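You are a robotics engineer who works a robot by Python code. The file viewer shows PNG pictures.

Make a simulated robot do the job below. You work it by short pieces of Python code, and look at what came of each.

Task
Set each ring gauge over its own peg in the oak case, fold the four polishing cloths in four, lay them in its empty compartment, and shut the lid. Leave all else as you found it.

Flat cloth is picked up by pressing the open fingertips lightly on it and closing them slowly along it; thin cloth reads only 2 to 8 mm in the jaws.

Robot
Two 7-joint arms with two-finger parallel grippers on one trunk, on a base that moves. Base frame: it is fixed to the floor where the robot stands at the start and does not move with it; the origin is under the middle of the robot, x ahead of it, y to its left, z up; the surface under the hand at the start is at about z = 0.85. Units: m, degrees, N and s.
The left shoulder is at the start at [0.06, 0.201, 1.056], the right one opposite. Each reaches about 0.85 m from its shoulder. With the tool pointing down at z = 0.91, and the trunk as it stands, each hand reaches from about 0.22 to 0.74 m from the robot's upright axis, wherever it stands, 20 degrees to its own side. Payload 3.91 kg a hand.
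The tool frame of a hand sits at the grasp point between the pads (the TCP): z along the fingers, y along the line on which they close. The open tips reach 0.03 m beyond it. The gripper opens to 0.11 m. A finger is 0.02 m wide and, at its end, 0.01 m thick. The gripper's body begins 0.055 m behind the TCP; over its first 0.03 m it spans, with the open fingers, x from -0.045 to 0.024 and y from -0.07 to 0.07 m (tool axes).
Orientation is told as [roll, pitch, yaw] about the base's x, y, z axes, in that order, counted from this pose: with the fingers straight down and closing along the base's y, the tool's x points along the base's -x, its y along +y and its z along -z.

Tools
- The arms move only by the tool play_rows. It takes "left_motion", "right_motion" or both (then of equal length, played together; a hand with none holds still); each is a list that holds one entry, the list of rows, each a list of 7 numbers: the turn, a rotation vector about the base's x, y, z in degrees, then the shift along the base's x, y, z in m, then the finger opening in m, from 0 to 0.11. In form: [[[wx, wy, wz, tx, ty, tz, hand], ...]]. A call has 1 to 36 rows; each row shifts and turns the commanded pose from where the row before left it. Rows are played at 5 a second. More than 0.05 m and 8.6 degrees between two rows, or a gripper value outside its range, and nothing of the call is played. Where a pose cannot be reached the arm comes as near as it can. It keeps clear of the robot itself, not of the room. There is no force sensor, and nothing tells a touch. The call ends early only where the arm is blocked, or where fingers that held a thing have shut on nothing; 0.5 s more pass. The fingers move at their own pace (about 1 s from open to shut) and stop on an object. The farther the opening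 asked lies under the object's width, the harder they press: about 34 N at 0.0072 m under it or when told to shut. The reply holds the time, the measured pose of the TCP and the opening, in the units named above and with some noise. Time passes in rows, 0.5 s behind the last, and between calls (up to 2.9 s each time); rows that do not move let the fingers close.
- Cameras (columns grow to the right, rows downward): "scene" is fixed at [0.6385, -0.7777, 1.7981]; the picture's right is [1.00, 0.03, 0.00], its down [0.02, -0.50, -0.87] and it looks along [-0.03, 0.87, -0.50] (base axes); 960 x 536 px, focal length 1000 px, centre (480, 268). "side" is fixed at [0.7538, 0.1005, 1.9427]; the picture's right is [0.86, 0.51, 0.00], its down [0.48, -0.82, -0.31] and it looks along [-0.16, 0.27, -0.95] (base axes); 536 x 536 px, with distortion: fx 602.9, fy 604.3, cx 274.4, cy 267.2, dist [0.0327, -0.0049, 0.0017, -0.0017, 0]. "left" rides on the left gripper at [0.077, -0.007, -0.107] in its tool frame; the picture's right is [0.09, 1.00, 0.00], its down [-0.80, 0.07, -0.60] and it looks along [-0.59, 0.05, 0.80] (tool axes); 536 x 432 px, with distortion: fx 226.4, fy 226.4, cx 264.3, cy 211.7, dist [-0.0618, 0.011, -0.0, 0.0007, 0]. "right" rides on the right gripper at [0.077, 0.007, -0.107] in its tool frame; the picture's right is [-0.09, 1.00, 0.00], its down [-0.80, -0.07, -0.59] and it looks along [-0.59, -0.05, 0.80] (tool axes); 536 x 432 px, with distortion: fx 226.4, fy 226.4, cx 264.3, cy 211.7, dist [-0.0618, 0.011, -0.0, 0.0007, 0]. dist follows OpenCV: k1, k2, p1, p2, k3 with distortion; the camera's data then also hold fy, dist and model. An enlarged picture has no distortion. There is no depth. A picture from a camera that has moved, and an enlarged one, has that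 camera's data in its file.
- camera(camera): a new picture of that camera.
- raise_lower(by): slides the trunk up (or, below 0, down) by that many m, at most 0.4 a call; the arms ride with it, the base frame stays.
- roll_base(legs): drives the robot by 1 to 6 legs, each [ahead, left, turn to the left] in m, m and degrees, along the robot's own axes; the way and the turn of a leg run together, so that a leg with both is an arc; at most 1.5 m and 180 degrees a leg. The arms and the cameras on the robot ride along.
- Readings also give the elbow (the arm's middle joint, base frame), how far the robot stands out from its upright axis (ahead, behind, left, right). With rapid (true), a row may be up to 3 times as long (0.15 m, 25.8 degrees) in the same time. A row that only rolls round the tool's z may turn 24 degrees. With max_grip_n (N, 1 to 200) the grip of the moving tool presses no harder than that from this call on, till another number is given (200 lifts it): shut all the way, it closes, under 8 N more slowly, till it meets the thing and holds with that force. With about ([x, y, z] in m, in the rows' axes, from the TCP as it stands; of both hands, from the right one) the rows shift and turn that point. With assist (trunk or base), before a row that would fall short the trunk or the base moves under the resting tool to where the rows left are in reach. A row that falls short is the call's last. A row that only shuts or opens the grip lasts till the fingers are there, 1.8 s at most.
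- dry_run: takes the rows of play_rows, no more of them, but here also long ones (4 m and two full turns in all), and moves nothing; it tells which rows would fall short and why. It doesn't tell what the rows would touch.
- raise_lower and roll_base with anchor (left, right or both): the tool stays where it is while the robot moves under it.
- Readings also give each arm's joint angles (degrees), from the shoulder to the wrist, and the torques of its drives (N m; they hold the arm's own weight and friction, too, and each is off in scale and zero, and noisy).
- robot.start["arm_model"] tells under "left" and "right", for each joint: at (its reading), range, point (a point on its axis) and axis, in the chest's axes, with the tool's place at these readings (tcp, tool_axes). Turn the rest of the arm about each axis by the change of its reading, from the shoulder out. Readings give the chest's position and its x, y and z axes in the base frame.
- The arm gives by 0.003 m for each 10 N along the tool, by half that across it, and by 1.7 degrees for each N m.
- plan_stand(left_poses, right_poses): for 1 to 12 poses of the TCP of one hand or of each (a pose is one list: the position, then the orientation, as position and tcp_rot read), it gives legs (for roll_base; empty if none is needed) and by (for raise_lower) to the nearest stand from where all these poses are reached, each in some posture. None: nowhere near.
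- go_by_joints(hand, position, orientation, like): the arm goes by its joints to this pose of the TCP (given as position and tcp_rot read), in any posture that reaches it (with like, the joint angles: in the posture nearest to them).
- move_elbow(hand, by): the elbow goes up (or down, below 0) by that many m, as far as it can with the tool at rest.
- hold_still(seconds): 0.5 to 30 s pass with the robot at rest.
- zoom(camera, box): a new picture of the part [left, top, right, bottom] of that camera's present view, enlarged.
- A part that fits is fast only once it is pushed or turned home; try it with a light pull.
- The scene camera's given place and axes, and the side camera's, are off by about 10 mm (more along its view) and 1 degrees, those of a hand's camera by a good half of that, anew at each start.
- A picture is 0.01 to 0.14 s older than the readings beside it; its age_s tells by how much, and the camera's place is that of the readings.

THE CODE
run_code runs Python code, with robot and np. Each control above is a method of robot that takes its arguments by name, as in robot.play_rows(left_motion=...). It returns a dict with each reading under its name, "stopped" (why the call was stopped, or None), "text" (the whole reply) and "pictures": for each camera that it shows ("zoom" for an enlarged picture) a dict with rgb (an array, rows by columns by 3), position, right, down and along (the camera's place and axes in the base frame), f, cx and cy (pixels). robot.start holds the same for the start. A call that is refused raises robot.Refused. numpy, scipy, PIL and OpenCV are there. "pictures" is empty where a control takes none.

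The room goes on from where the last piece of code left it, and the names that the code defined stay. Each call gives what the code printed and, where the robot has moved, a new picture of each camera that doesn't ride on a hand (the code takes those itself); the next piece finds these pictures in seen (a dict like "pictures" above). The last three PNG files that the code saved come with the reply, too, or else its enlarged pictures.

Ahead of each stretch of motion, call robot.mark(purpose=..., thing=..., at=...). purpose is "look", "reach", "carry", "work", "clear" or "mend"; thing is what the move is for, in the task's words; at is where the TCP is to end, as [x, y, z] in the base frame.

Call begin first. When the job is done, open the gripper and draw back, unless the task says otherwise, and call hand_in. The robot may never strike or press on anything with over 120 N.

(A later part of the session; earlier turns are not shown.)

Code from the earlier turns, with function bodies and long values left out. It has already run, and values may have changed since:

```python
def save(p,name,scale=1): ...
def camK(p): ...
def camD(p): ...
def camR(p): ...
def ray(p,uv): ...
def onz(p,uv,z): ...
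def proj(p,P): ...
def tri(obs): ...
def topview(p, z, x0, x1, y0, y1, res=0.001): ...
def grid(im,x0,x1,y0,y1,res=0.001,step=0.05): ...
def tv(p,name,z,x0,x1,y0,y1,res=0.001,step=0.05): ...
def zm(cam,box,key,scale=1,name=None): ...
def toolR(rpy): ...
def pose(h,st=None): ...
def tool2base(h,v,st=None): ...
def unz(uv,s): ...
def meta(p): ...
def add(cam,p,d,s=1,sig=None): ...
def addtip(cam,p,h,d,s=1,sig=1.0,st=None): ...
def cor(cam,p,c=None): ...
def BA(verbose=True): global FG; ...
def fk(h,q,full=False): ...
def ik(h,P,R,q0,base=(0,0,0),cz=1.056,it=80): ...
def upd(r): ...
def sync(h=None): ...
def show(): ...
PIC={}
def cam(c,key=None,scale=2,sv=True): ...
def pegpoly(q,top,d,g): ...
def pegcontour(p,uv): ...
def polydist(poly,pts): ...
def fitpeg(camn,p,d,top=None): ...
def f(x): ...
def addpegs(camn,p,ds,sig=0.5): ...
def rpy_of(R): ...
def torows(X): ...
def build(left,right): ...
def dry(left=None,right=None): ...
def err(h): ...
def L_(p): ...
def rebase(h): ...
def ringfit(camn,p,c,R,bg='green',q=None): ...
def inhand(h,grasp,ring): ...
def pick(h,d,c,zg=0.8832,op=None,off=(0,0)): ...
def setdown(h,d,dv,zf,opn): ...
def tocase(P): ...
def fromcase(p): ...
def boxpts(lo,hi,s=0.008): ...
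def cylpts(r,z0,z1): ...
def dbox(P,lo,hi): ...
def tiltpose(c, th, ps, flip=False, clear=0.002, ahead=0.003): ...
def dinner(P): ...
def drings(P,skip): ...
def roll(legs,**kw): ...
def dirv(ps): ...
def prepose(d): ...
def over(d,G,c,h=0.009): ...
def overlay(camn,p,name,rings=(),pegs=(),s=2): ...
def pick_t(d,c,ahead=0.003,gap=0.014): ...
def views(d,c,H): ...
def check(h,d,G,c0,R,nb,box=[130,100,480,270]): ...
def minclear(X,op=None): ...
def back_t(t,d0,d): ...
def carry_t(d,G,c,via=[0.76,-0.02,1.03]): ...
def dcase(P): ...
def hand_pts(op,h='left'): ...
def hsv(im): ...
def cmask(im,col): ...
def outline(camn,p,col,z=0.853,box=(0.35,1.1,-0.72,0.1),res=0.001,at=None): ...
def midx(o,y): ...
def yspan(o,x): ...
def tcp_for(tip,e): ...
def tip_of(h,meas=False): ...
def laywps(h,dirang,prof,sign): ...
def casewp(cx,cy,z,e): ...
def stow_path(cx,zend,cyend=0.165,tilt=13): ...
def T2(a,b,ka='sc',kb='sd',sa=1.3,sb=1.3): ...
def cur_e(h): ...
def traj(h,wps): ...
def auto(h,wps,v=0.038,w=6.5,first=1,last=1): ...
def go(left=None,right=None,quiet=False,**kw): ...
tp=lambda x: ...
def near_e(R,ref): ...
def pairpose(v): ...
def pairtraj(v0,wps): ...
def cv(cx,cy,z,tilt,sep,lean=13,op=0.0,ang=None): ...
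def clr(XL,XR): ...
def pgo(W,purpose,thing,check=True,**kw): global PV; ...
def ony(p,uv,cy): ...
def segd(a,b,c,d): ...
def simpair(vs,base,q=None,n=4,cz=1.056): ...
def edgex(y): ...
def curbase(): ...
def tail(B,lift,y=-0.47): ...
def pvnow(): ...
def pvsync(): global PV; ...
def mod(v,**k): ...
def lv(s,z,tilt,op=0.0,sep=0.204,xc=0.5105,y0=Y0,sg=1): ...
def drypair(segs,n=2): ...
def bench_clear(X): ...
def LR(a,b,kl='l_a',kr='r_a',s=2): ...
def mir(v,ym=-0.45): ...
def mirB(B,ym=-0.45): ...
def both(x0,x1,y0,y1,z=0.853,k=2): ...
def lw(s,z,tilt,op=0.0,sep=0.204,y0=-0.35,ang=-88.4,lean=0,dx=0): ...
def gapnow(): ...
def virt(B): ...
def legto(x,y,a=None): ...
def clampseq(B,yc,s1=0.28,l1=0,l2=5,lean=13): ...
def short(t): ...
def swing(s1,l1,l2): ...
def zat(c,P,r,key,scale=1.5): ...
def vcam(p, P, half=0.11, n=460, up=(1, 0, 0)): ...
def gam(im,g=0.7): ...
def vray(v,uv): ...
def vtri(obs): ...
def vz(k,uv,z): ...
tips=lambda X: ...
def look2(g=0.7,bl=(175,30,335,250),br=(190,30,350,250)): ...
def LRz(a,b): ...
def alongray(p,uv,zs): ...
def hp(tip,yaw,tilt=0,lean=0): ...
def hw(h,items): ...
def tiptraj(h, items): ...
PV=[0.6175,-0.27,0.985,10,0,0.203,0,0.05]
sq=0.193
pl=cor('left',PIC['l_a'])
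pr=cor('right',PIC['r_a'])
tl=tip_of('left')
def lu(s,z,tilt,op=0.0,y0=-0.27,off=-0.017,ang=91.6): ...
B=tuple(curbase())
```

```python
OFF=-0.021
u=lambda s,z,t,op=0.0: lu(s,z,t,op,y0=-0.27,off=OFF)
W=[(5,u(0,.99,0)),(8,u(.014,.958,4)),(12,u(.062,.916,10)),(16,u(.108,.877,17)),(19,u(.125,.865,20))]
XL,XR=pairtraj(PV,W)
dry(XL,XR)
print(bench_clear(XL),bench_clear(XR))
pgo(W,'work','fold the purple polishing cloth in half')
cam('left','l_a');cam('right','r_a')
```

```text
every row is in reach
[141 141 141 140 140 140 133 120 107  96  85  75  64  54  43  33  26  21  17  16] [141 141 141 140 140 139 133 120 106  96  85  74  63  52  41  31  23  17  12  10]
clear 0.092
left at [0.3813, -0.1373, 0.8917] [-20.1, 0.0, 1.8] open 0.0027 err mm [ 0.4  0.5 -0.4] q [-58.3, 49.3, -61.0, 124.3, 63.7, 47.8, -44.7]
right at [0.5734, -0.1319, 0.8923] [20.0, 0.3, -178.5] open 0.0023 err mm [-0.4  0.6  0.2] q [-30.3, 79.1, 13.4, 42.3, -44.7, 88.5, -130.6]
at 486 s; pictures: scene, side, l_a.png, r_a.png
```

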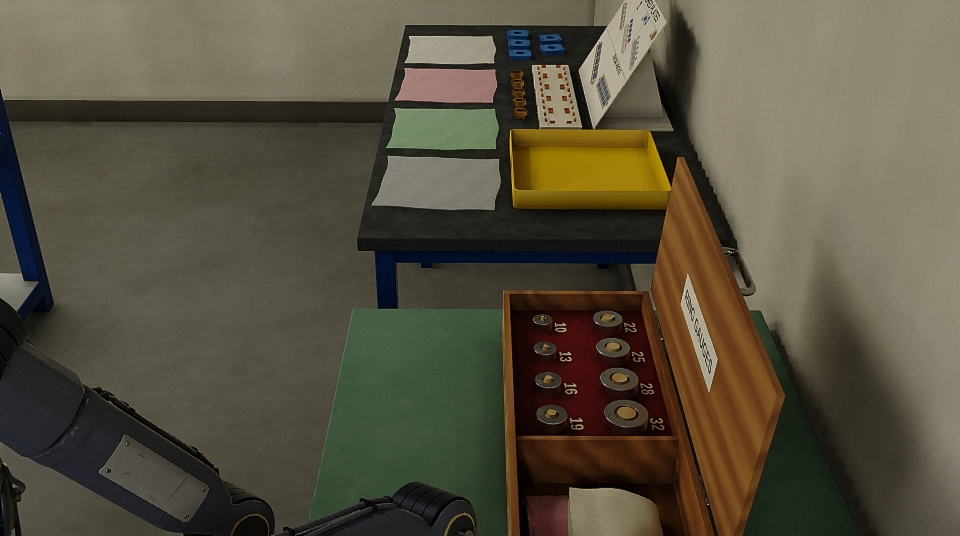

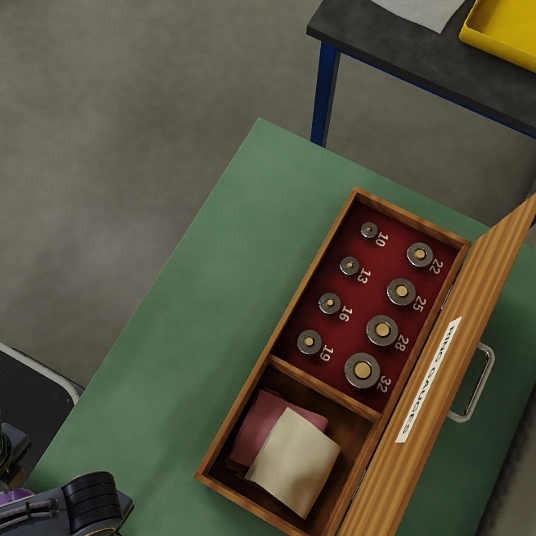

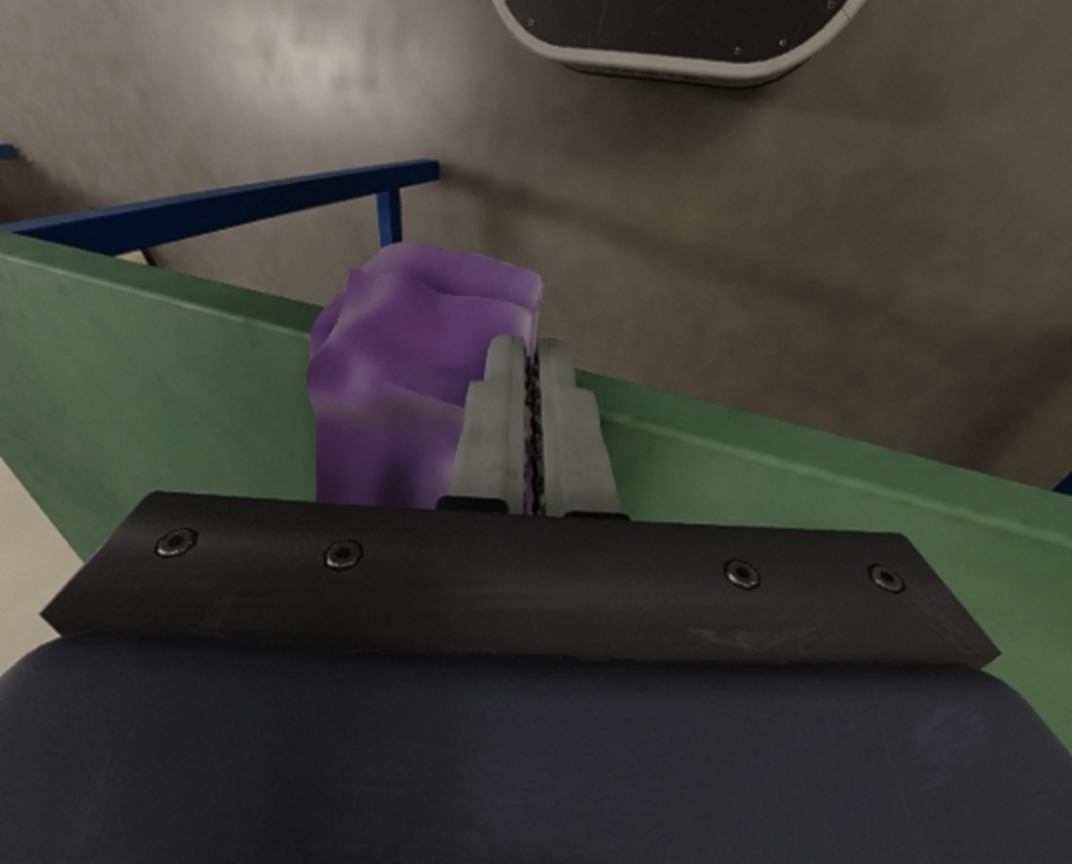

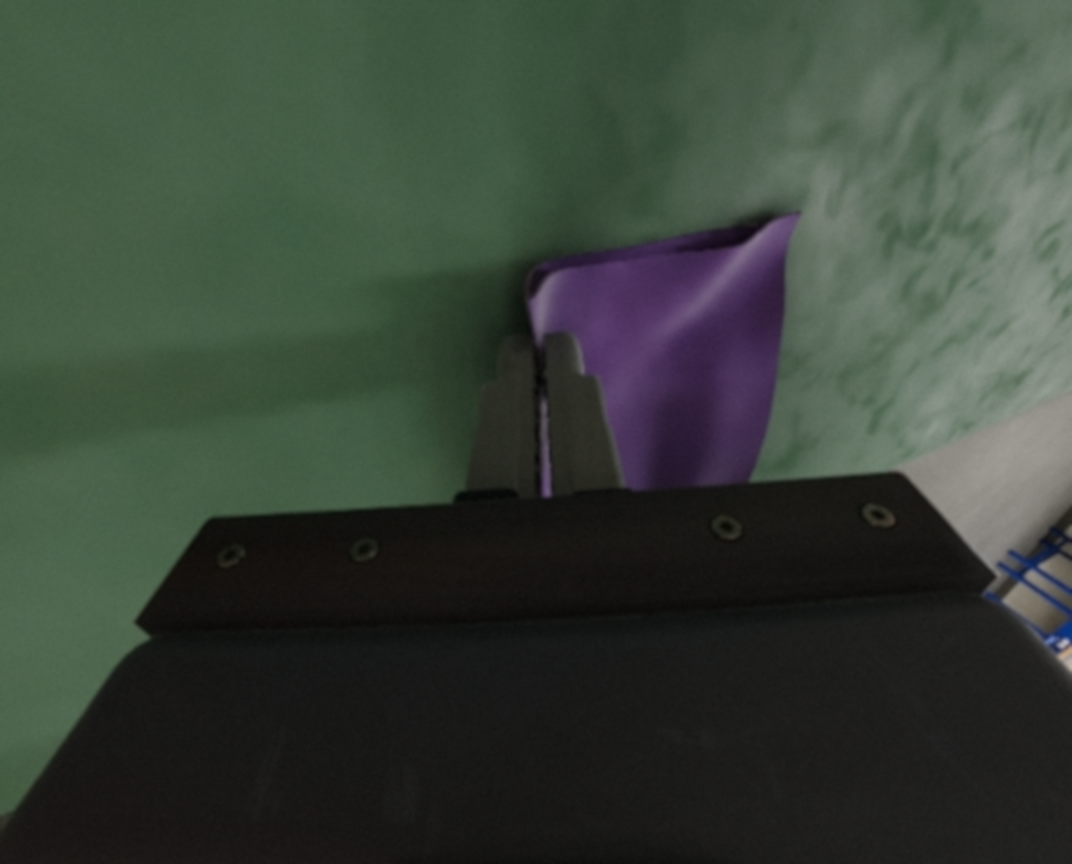

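```python
W=[(1,u(.130,.866,20,.012)),(3,u(.138,.870,20,.03)),(5,u(.146,.89,20,.035)),(9,u(.14,.95,20,.05))]
XL,XR=pairtraj(PV,W)
dry(XL,XR)
pgo(W,'clear','purple polishing cloth')
cam('left','l_a');cam('right','r_a')
```

```text
every row is in reach
clear 0.082
left at [0.3806, -0.1235, 0.9777] [-19.9, 0.1, 1.8] open 0.0498 err mm [ 0.1 -0.7  0.6] q [-71.9, 41.6, -77.7, 120.6, 48.6, 59.7, -31.4]
right at [0.5739, -0.1175, 0.9771] [20.0, 0.0, -178.6] open 0.0498 err mm [ 0.5 -0.   0. ] q [-34.4, 77.2, 14.0, 31.2, -43.4, 100.4, -135.9]
at 489 s; pictures: scene, side, l_a.png, r_a.png
```

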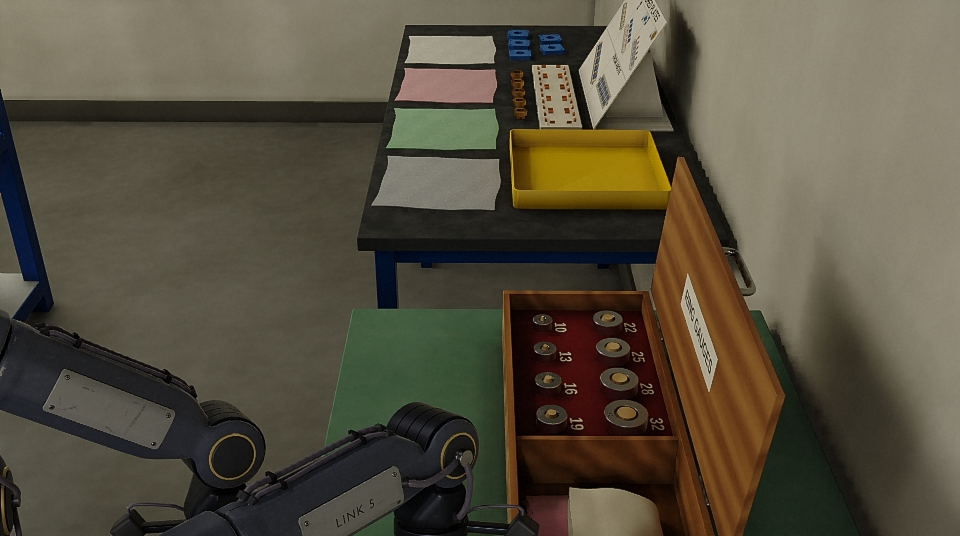

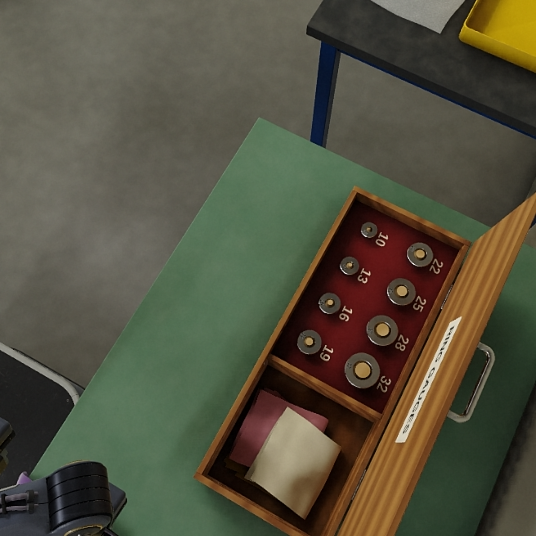

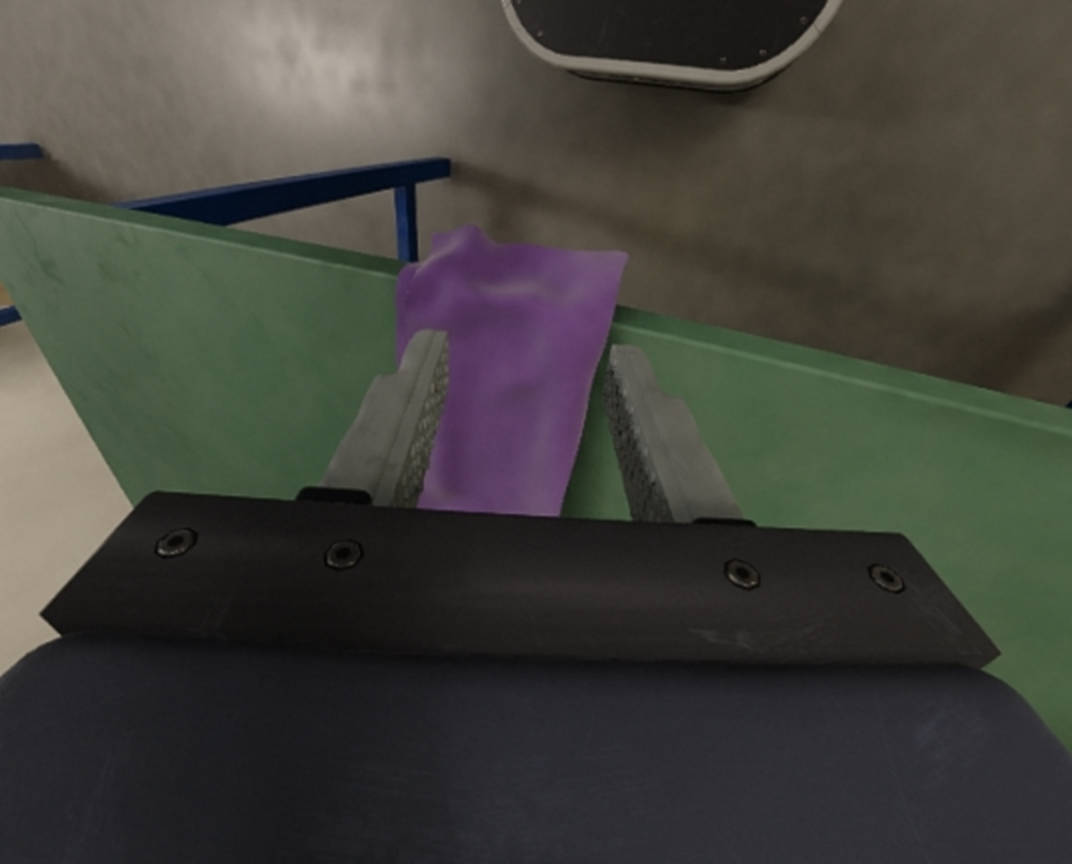

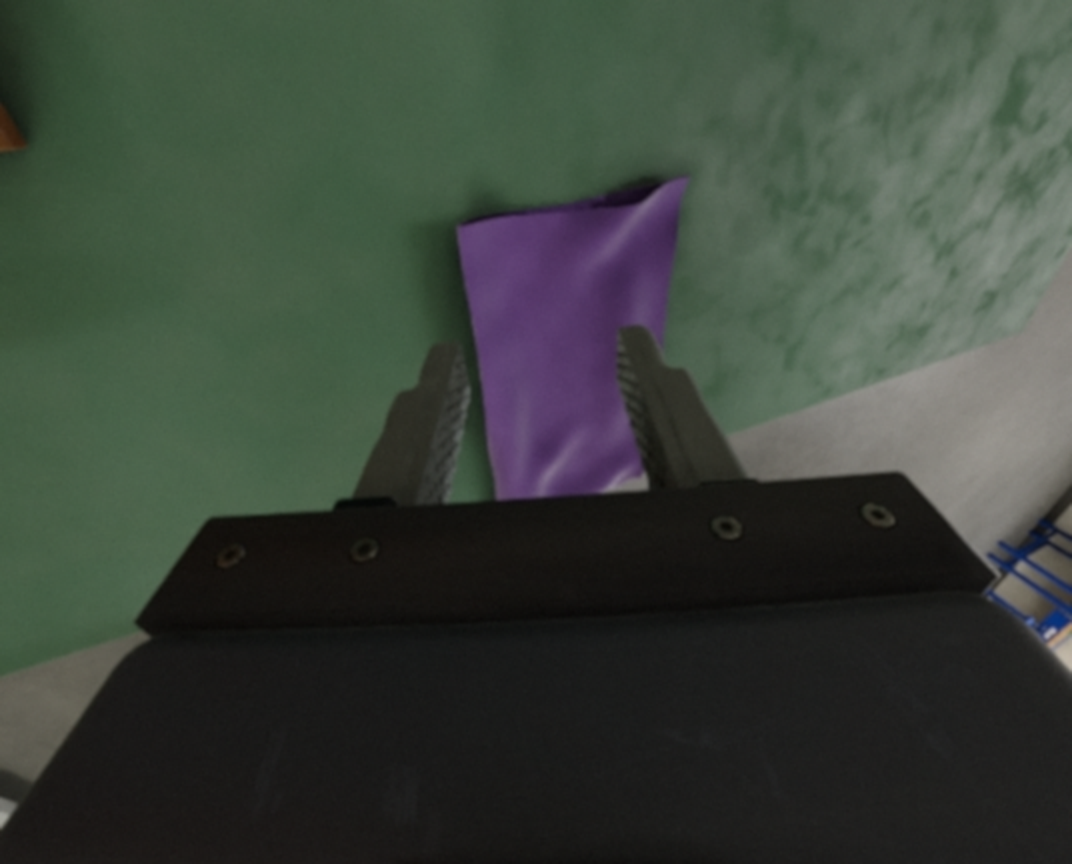

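```python
pl=cor('left',PIC['l_a']);pr=cor('right',PIC['r_a'])
for n,uv,z in [('crease@edge',(614,310),0.855),('open@edge',(397,282),0.855),('crease end',(627,254),0.85),('top corner',(434,237),0.86),('top',(478,227),0.86),('crease mid',(562,510),0.855)]:
    print(n,np.round(onz(pl,unz(uv,2),z),4))
for n,uv,z in [('far crease',(458,227),0.856),('far corner',(689,178),0.856),('open mid',(662,340),0.855),('open near',(643,470),0.855),('crease near',(497,495),0.855)]:
    print(n,np.round(onz(pr,unz(uv,2),z),4))
zm('left',[170,90,340,260],'zl',1.5)
```

```text
crease@edge [ 0.3918 -0.1206  0.855 ]
open@edge [ 0.4057 -0.246   0.855 ]
crease end [ 0.3653 -0.1213  0.85  ]
top corner [ 0.3744 -0.219   0.86  ]
top [ 0.365  -0.1945  0.86  ]
crease mid [ 0.5387 -0.1232  0.855 ]
far crease [ 0.601  -0.1232  0.856 ]
far corner [ 0.6087 -0.2492  0.856 ]
open mid [ 0.5153 -0.2431  0.855 ]
open near [ 0.4056 -0.2388  0.855 ]
crease near [ 0.4262 -0.1222  0.855 ]
at 489 s; pictures: zl.png
```

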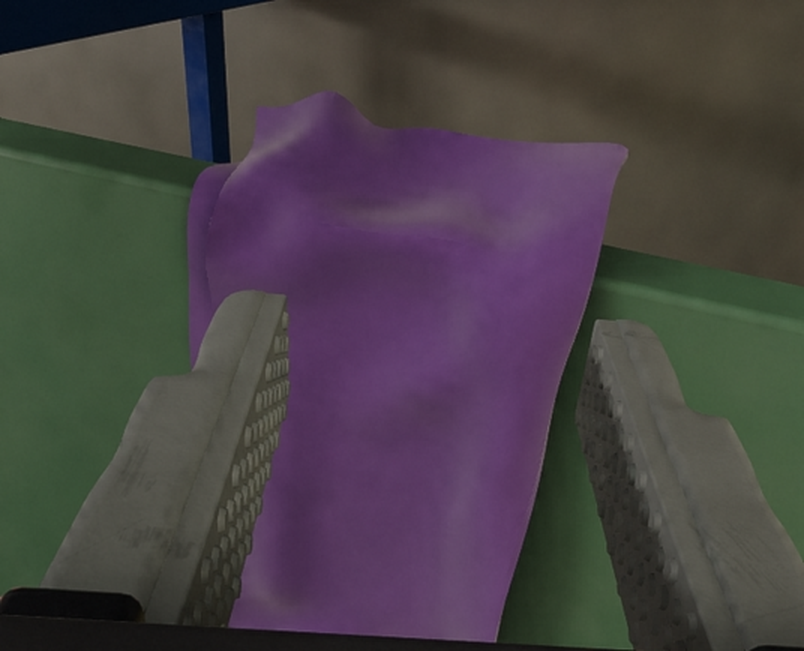

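```python
yc=-0.183
for dy in (0.06,0.10,0.13):
    B=(-0.16,yc+dy,1.5)
    v0=virt(B)
    CL=[edgex(yc)-0.005,yc,0.852,1.6,90,0.085,13,0.085]
    ex=edgex(yc)
    seq=[v0,[0.32,(v0[1]+yc)/2,0.935,46,55,0.16,7,0.07],mod(CL,x=0.335),CL,[ex+0.033,yc,0.955,1.6,60,0.085,13,0],[ex+0.05,yc,1.07,1.6,32,0.085,13,0],[B[0]+0.58,yc+0.08,1.185,1.6,19,0.085,13,0],[B[0]+0.56,B[1]+0.12,1.205,1.6,15,0.085,13,0]]
    print(dy,np.round(v0,3));print(drypair([(B,v) for v in seq],4)[:1500])
```

```text
0.06 [  0.294  -0.023   0.95   91.4   -20.      0.193   0.      0.05 ]
every row is in reach
0.1 [  0.294   0.017   0.95   91.4   -20.      0.193   0.      0.05 ]
every row is in reach
0.13 [  0.294   0.047   0.95   91.4   -20.      0.193   0.      0.05 ]
every row is in reach
at 489 s; pictures: scene, side
```

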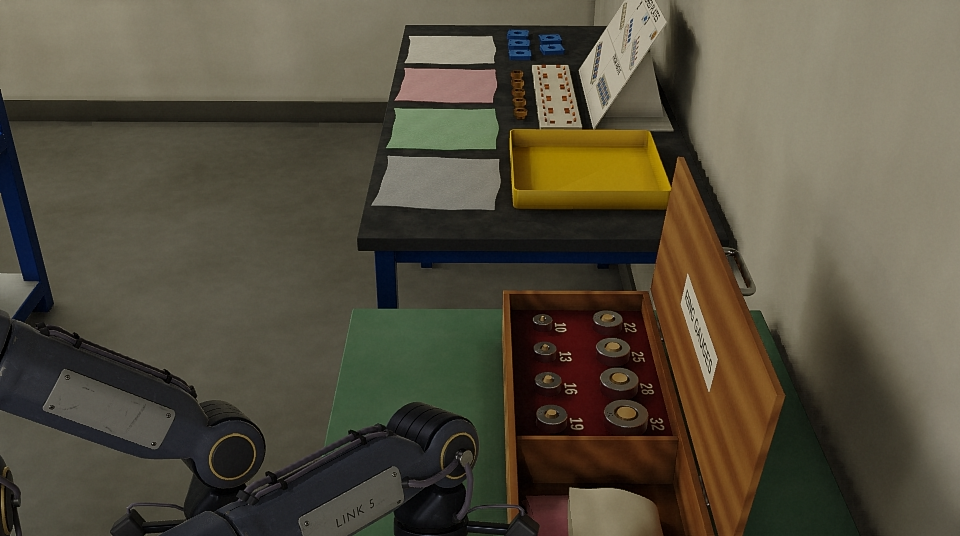

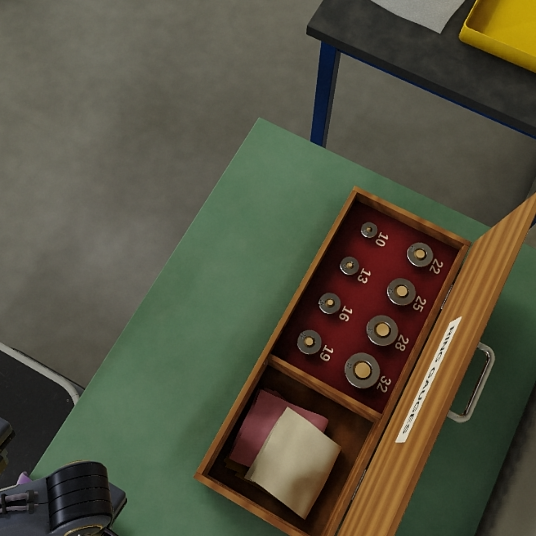

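```python
B=(-0.16,yc+0.09,1.5)
robot.mark(purpose='reach',thing='purple polishing cloth',at=[0.31,yc+0.04,0.852])
roll([legto(*B)]);pvsync();print(np.round(PV,3))
CL=[edgex(yc)-0.005,yc,0.852,1.6,90,0.085,13,0.085]
W=[(10,[0.305,(PV[1]+yc)/2,0.93,44,48,0.17,8,0.07]),(20,mod(CL,x=0.33))]
XL,XR=pairtraj(PV,W)
dry(XL,XR)
print(np.round(tips(XR),3)[8:])
print(bench_clear(XL),bench_clear(XR))
```

```text
left [0.1988, 0.0143, 0.9777] [-20.0, 0.1, 1.6] 0.0498 q [-71.9, 41.6, -77.7, 120.6, 48.6, 59.7, -31.4] tq [-3.22, -6.96, -2.12, -3.63, 0.33, 0.17, 0.0]
right [0.3914, 0.0197, 0.9772] [20.0, 0.0, -178.8] 0.0498 q [-34.4, 77.1, 14.1, 31.4, -43.4, 100.4, -135.8] tq [-6.23, -21.41, 1.42, -5.31, -0.34, 0.16, 0.01]
base [-0.1585, -0.0928, 1.5] chest [-0.1583, -0.0914, 1.0563] t 490.7 stopped None
PV [  0.295   0.007   0.95   91.606 -20.      0.193   0.      0.05 ]
[  0.295   0.007   0.95   91.606 -20.      0.193   0.      0.05 ]
Traceback (most recent call last):
  File "code172", line 7, in <module>
    dry(XL,XR)
    ~~~^^^^^^^
  File "code15", line 35, in dry
    X,rows=build(left,right)
           ~~~~~^^^^^^^^^^^^
  File "code15", line 32, in build
    assert ms<=0.05 and mr<=8.6,(h,ms,mr)
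           ^^^^^^^^^^^^^^^^^^^^
AssertionError: ('left', np.float64(0.021301401025187072), np.float64(10.403220656633053))
at 491 s; pictures: scene, side
```

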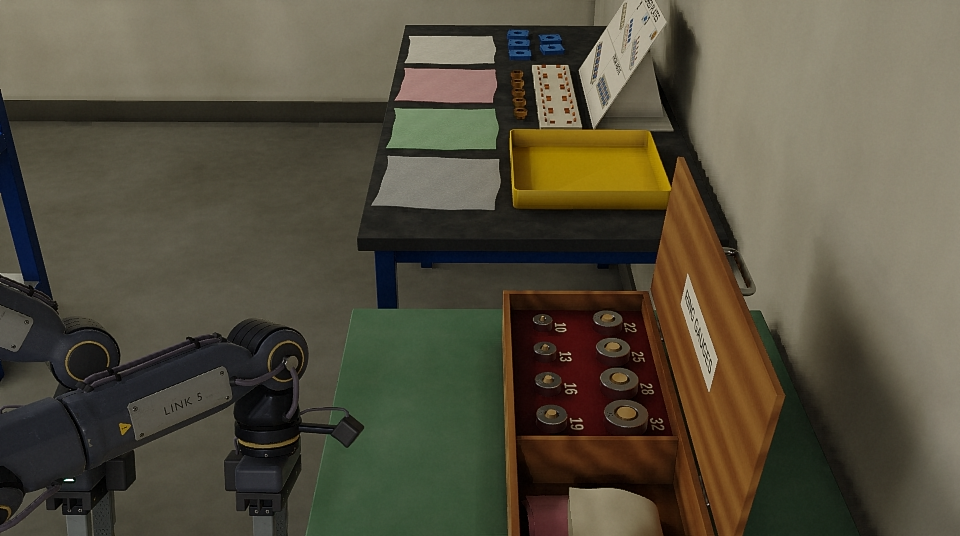

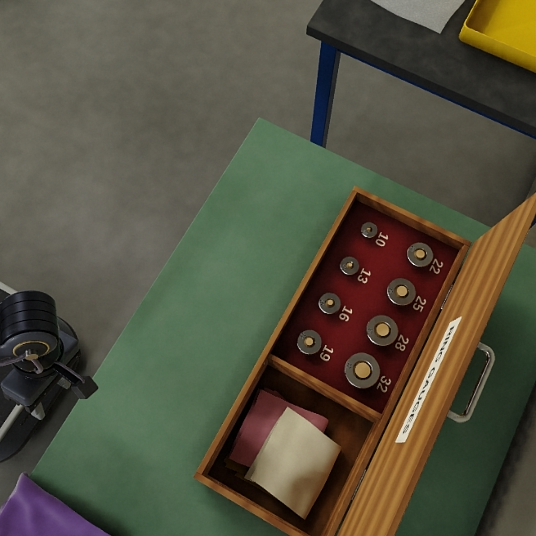

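```python
W=[(12,[0.305,(PV[1]+yc)/2,0.93,44,42,0.18,8,0.07]),(23,mod(CL,x=0.33))]
XL,XR=pairtraj(PV,W)
dry(XL,XR)
print(np.round(tips(XR),3)[10:])
print(bench_clear(XL),bench_clear(XR))
```

```text
every row is in reach
[[ 0.376 -0.126  0.935]
 [ 0.372 -0.14   0.933]
 [ 0.368 -0.153  0.93 ]
 [ 0.363 -0.165  0.926]
 [ 0.357 -0.177  0.919]
 [ 0.351 -0.187  0.911]
 [ 0.346 -0.197  0.902]
 [ 0.341 -0.205  0.892]
 [ 0.337 -0.212  0.882]
 [ 0.334 -0.217  0.873]
 [ 0.332 -0.221  0.865]
 [ 0.332 -0.223  0.858]
 [ 0.331 -0.225  0.854]
 [ 0.331 -0.225  0.852]]
[209 208 207 205 202 199 194 190 185 181 176 172 168 162 153 143 132 118 107  95  86  78  74  73] [87 88 89 91 93 95 90 85 80 77 74 72 72 71 70 70 71 72 74 75 74 73 73 73]
at 491 s; pictures: scene, side
```

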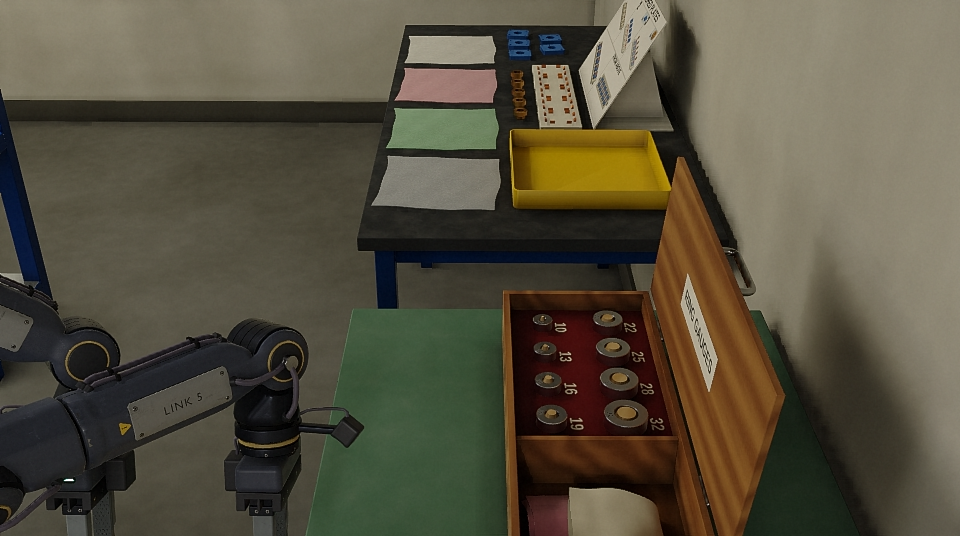

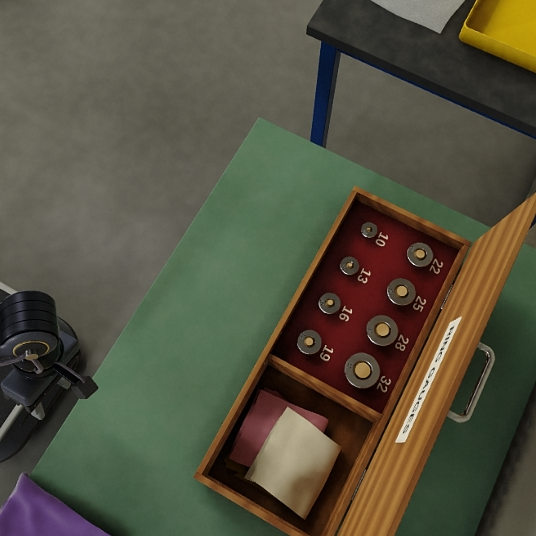

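```python
pgo(W,'reach','purple polishing cloth')
cam('left','l_a');cam('right','r_a');print(gapnow())
```

```text
clear 0.212
left at [0.3013, -0.1341, 0.8518] [89.8, 0.0, -101.2] open 0.0847 err mm [ 0.7  0.7 -0.2] q [-75.7, 98.6, -34.6, 114.4, -130.2, 73.4, 117.0]
right at [0.3034, -0.2333, 0.8521] [-89.7, 0.0, 104.6] open 0.0855 err mm [ 0.1 -0.6  0.1] q [52.0, 81.4, 28.3, 128.4, -47.1, -79.9, -148.8]
0.13211983391759974
at 500 s; pictures: scene, side, l_a.png, r_a.png
```

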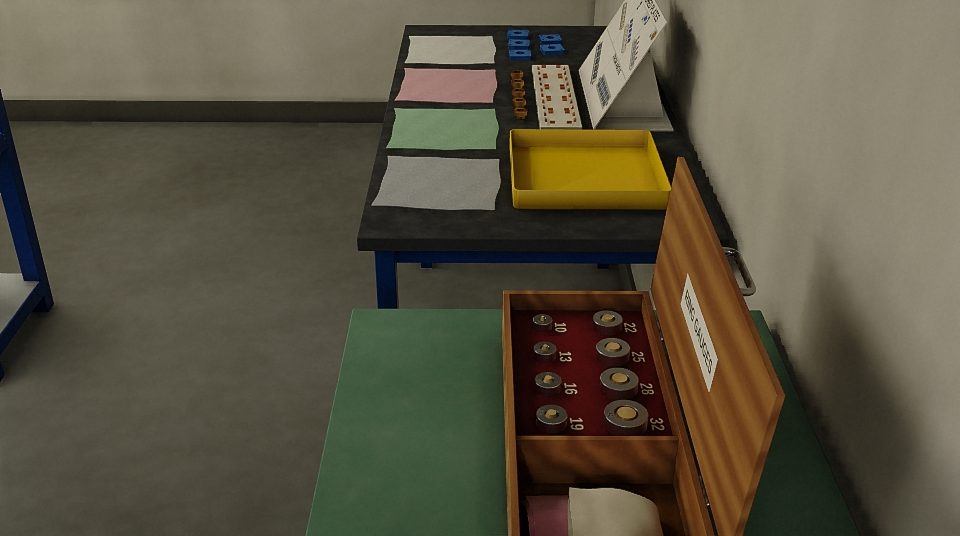

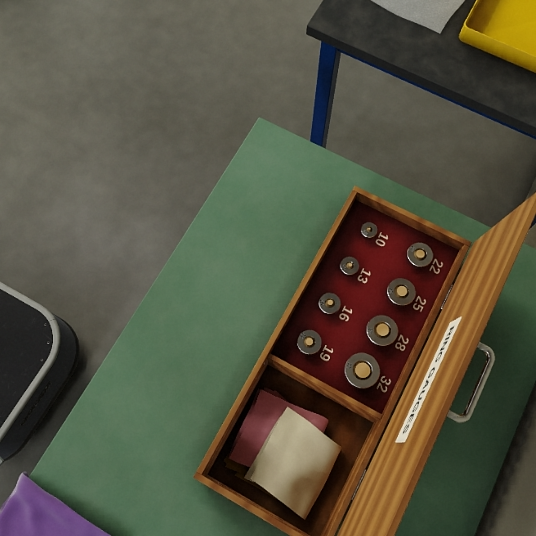

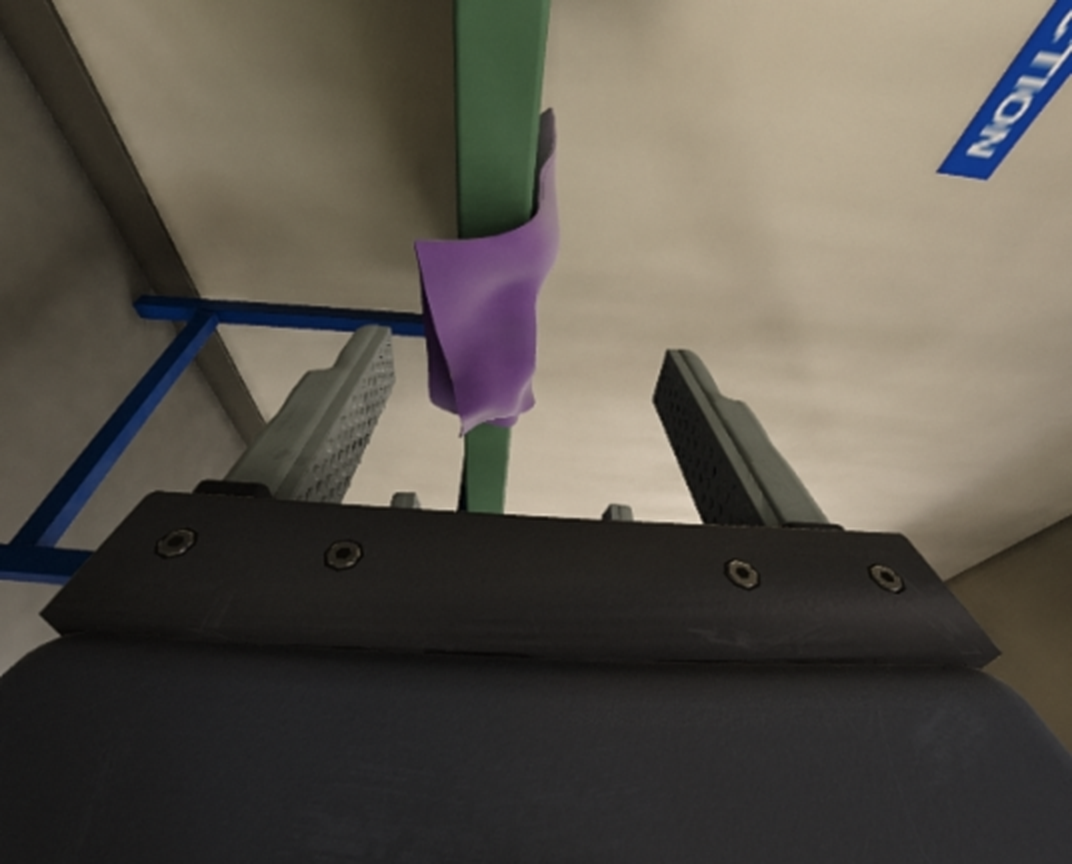

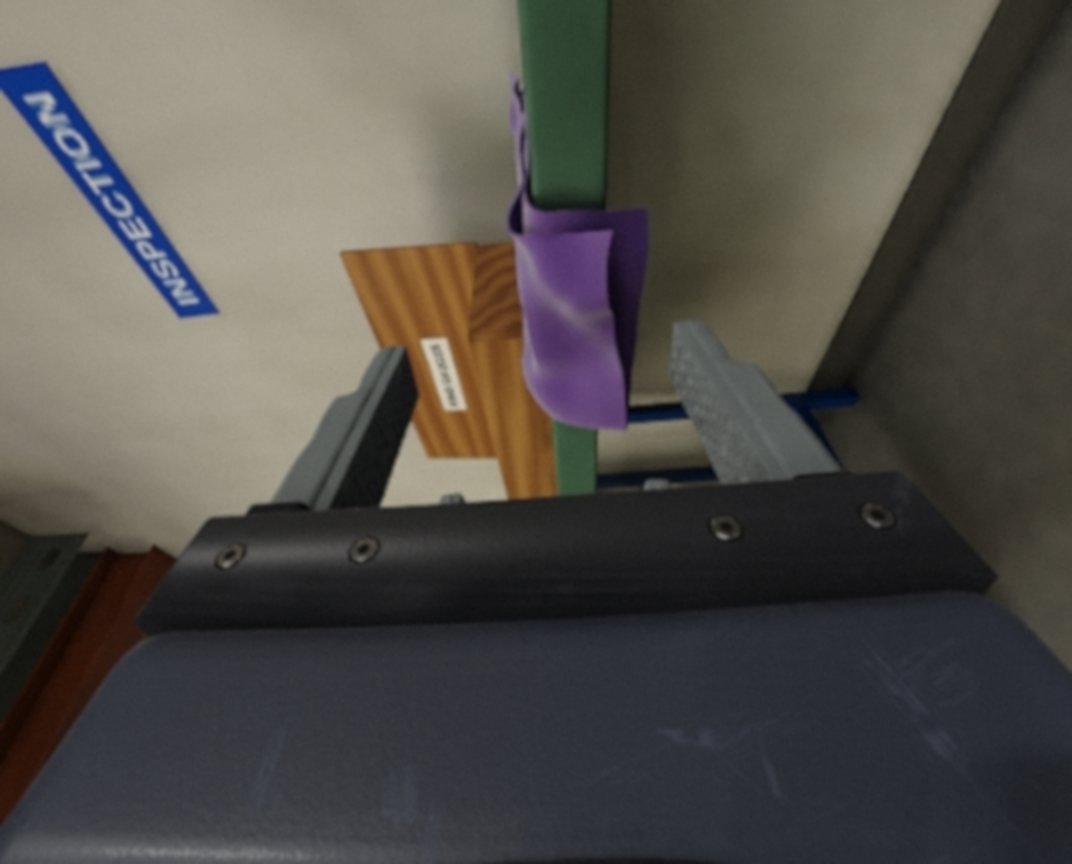

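```python
a=LR((416,241),(627,427));b=LR((462,436),(612,229));c=LR((431,400),(647,210))
for p in (a,b,c): print('overhang',round(edgex(p[1])-p[0],4),'drop',round(0.851-p[2],4))
zm('left',[180,90,300,230],'zl',1.5);zm('right',[230,80,350,230],'zr',1.5)
```

```text
[ 0.3806 -0.1233  0.8074] [[1.7, -0.1], [1.1, 0.1]]
[ 0.3871 -0.2406  0.8212] [[0.8, -0.1], [1.2, -0.0]]
[ 0.4096 -0.2355  0.8015] [[1.7, -0.2], [2.5, 0.0]]
overhang 0.021 drop 0.0436
overhang 0.0177 drop 0.0298
overhang -0.0049 drop 0.0495
at 500 s; pictures: zl.png, zr.png
```

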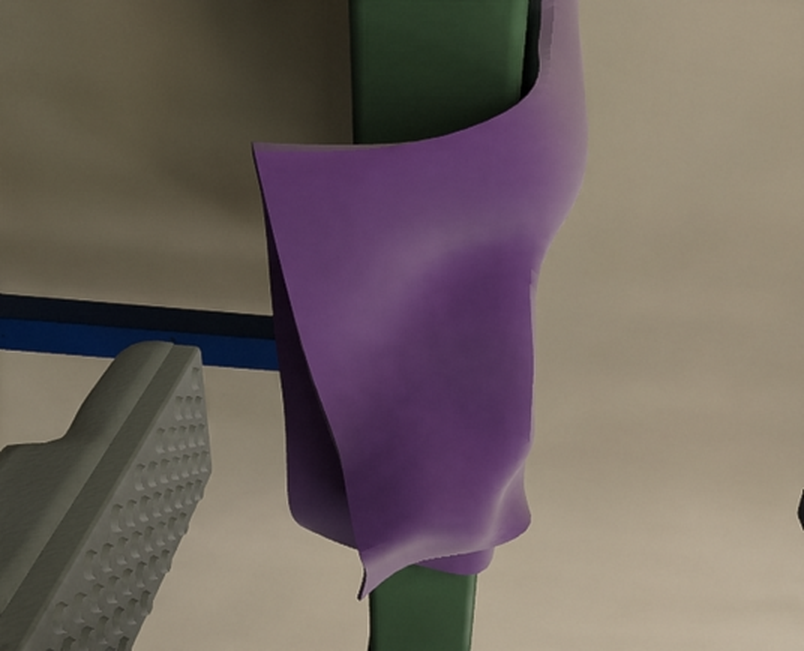

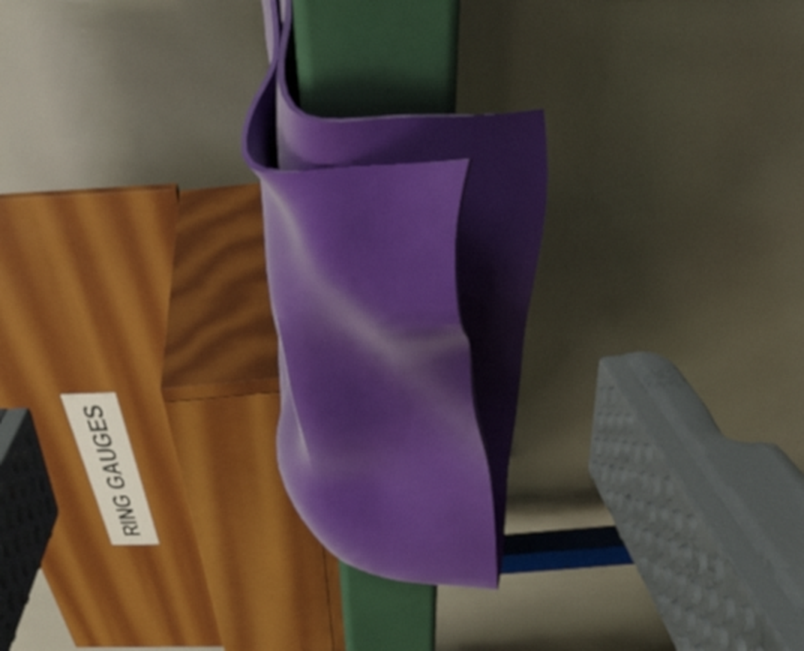

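```python
pl=cor('left',PIC['l_a']);pr=cor('right',PIC['r_a'])
def onx(p,uv,off=0.0):
    o,d=p['position'],None
    A=onz(p,uv,0.0) if False else None
    r=ray(p,uv)
    o,d=(np.array(r[0]),np.array(r[1])) if isinstance(r,tuple) else (np.array(p['position']),np.array(r))
    t=0.2
    for _ in range(20):
        y=o[1]+t*d[1];t=(edgex(y)+off-o[0])/d[0]
    return o+t*d
for n,p,uv in [('L under',pl,(457,200)),('L top',pl,(533,200)),('L under2',pl,(466,470)),('L top2',pl,(508,470)),('L cloth top',pl,(558,245)),('L cloth top2',pl,(535,400)),('R under',pr,(605,180)),('R top',pr,(530,180)),('R under2',pr,(597,460)),('R top2',pr,(556,460)),('R cloth top',pr,(509,220))]:
    print(n,np.round(onx(p,unz(uv,2)),4))
for off in (0,-0.004,-0.008,-0.012): print(off,np.round(onx(pr,unz((647,210),2),off),4),np.round(onx(pr,unz((535,207),2),off),4))
# lower layer's end edge: match along heights
for luv,ruv in [((424,320),(632,385)),((428,370),(641,300)),((430,398),(648,250))]:
    LR(luv,ruv)
```

```text
Traceback (most recent call last):
  File "code176", line 12, in <module>
    print(n,np.round(onx(p,unz(uv,2)),4))
                     ~~~^^^^^^^^^^^^^
  File "code176", line 9, in onx
    y=o[1]+t*d[1];t=(edgex(y)+off-o[0])/d[0]
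             ~^^^
IndexError: index 1 is out of bounds for axis 0 with size 1
at 500 s; pictures: none, as the robot has not moved
```

```python
def onx(p,uv,off=0.0):
    o=np.array(p['position']);d=np.array(ray(p,uv)).reshape(-1)
    t=0.2
    for _ in range(20):
        y=o[1]+t*d[1];t=(edgex(y)+off-o[0])/d[0]
    return o+t*d
for n,p,uv in [('L under',pl,(457,200)),('L top',pl,(533,200)),('L under2',pl,(466,470)),('L top2',pl,(508,470)),('L cloth top',pl,(558,245)),('L cloth top2',pl,(535,400)),('R under',pr,(605,180)),('R top',pr,(530,180)),('R under2',pr,(597,460)),('R top2',pr,(556,460)),('R cloth top',pr,(509,220))]:
    print(n,np.round(onx(p,unz(uv,2)),4))
for off in (0,-0.004,-0.008,-0.012): print(off,np.round(onx(pr,unz((647,210),2),off),4),np.round(onx(pr,unz((535,207),2),off),4))
for luv,ruv in [((424,320),(632,385)),((428,370),(641,300)),((430,398),(648,250))]:
    LR(luv,ruv)
```

```text
L under [ 0.4013 -0.1151  0.819 ]
L top [ 0.4012 -0.1124  0.849 ]
L under2 [ 0.4065 -0.2991  0.8196]
L top2 [ 0.4064 -0.2958  0.8487]
L cloth top [ 0.4017 -0.1302  0.8613]
L cloth top2 [ 0.4044 -0.2248  0.8606]
R under [ 0.4052 -0.2518  0.8226]
R top [ 0.4053 -0.2547  0.8521]
R under2 [ 0.3998 -0.0635  0.822 ]
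R top2 [ 0.3999 -0.0672  0.8507]
R cloth top [ 0.4048 -0.2395  0.8623]
0 [ 0.4048 -0.2381  0.8048] [ 0.405  -0.2438  0.8511]
-0.004 [ 0.4008 -0.2401  0.8058] [ 0.401  -0.2457  0.8511]
-0.008 [ 0.3969 -0.2421  0.8068] [ 0.3971 -0.2475  0.851 ]
-0.012 [ 0.393  -0.2441  0.8078] [ 0.3931 -0.2494  0.851 ]
[ 0.3803 -0.1584  0.8077] [[1.4, -0.1], [1.2, 0.1]]
[ 0.3953 -0.1996  0.8041] [[1.4, -0.1], [1.5, 0.1]]
[ 0.3986 -0.2231  0.8028] [[1.2, -0.1], [1.5, 0.0]]
at 500 s; pictures: none, as the robot has not moved
```

```python
ex=edgex(yc)
c_=lambda dx,z,op=0.09: mod(CL,x=ex+dx,z=z,op=op)
W=[(3,c_(-0.042,0.840)),(7,c_(0.012,0.838)),(9,c_(0.018,0.843)),(11,c_(0.016,0.850)),(14,c_(0.006,0.8555)),(17,c_(-0.005,0.8595))]
XL,XR=pairtraj(PV,W)
dry(XL,XR)
T=tips(XR);print(np.round(np.c_[T[:,0]-edgex(T[:,1]),T[:,2]-XR[:,6]/2,T[:,2]+XR[:,6]/2],4))
pgo(W,'reach','purple polishing cloth')
cam('left','l_a');cam('right','r_a')
zm('right',[230,80,380,260],'zr',1.3)
```

```text
every row is in reach
[[-0.0732  0.8095  0.8945]
 [-0.0665  0.805   0.8917]
 [-0.0547  0.799   0.8873]
 [-0.042   0.795   0.885 ]
 [-0.0279  0.7942  0.8842]
 [-0.0115  0.7935  0.8835]
 [ 0.0031  0.7931  0.8831]
 [ 0.012   0.793   0.883 ]
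 [ 0.0161  0.7948  0.8848]
 [ 0.018   0.798   0.888 ]
 [ 0.0173  0.8016  0.8916]
 [ 0.016   0.805   0.895 ]
 [ 0.0135  0.8072  0.8972]
 [ 0.0098  0.8089  0.8989]
 [ 0.006   0.8105  0.9005]
 [ 0.0016  0.8122  0.9022]
 [-0.0029  0.8138  0.9038]
 [-0.005   0.8145  0.9045]]
clear 0.277
left at [0.369, -0.1341, 0.8593] [90.1, 0.2, -101.7] open 0.0897 err mm [ 0.2  0.7 -0.2] q [-68.3, 98.0, -41.9, 106.1, -138.3, 68.3, 116.3]
right at [0.372, -0.233, 0.8601] [-89.9, 0.0, 104.6] open 0.0897 err mm [ 0.5 -0.3  0.6] q [47.5, 78.3, 34.1, 119.0, -40.4, -71.2, -143.7]
at 503 s; pictures: scene, side, l_a.png, r_a.png, zr.png
```

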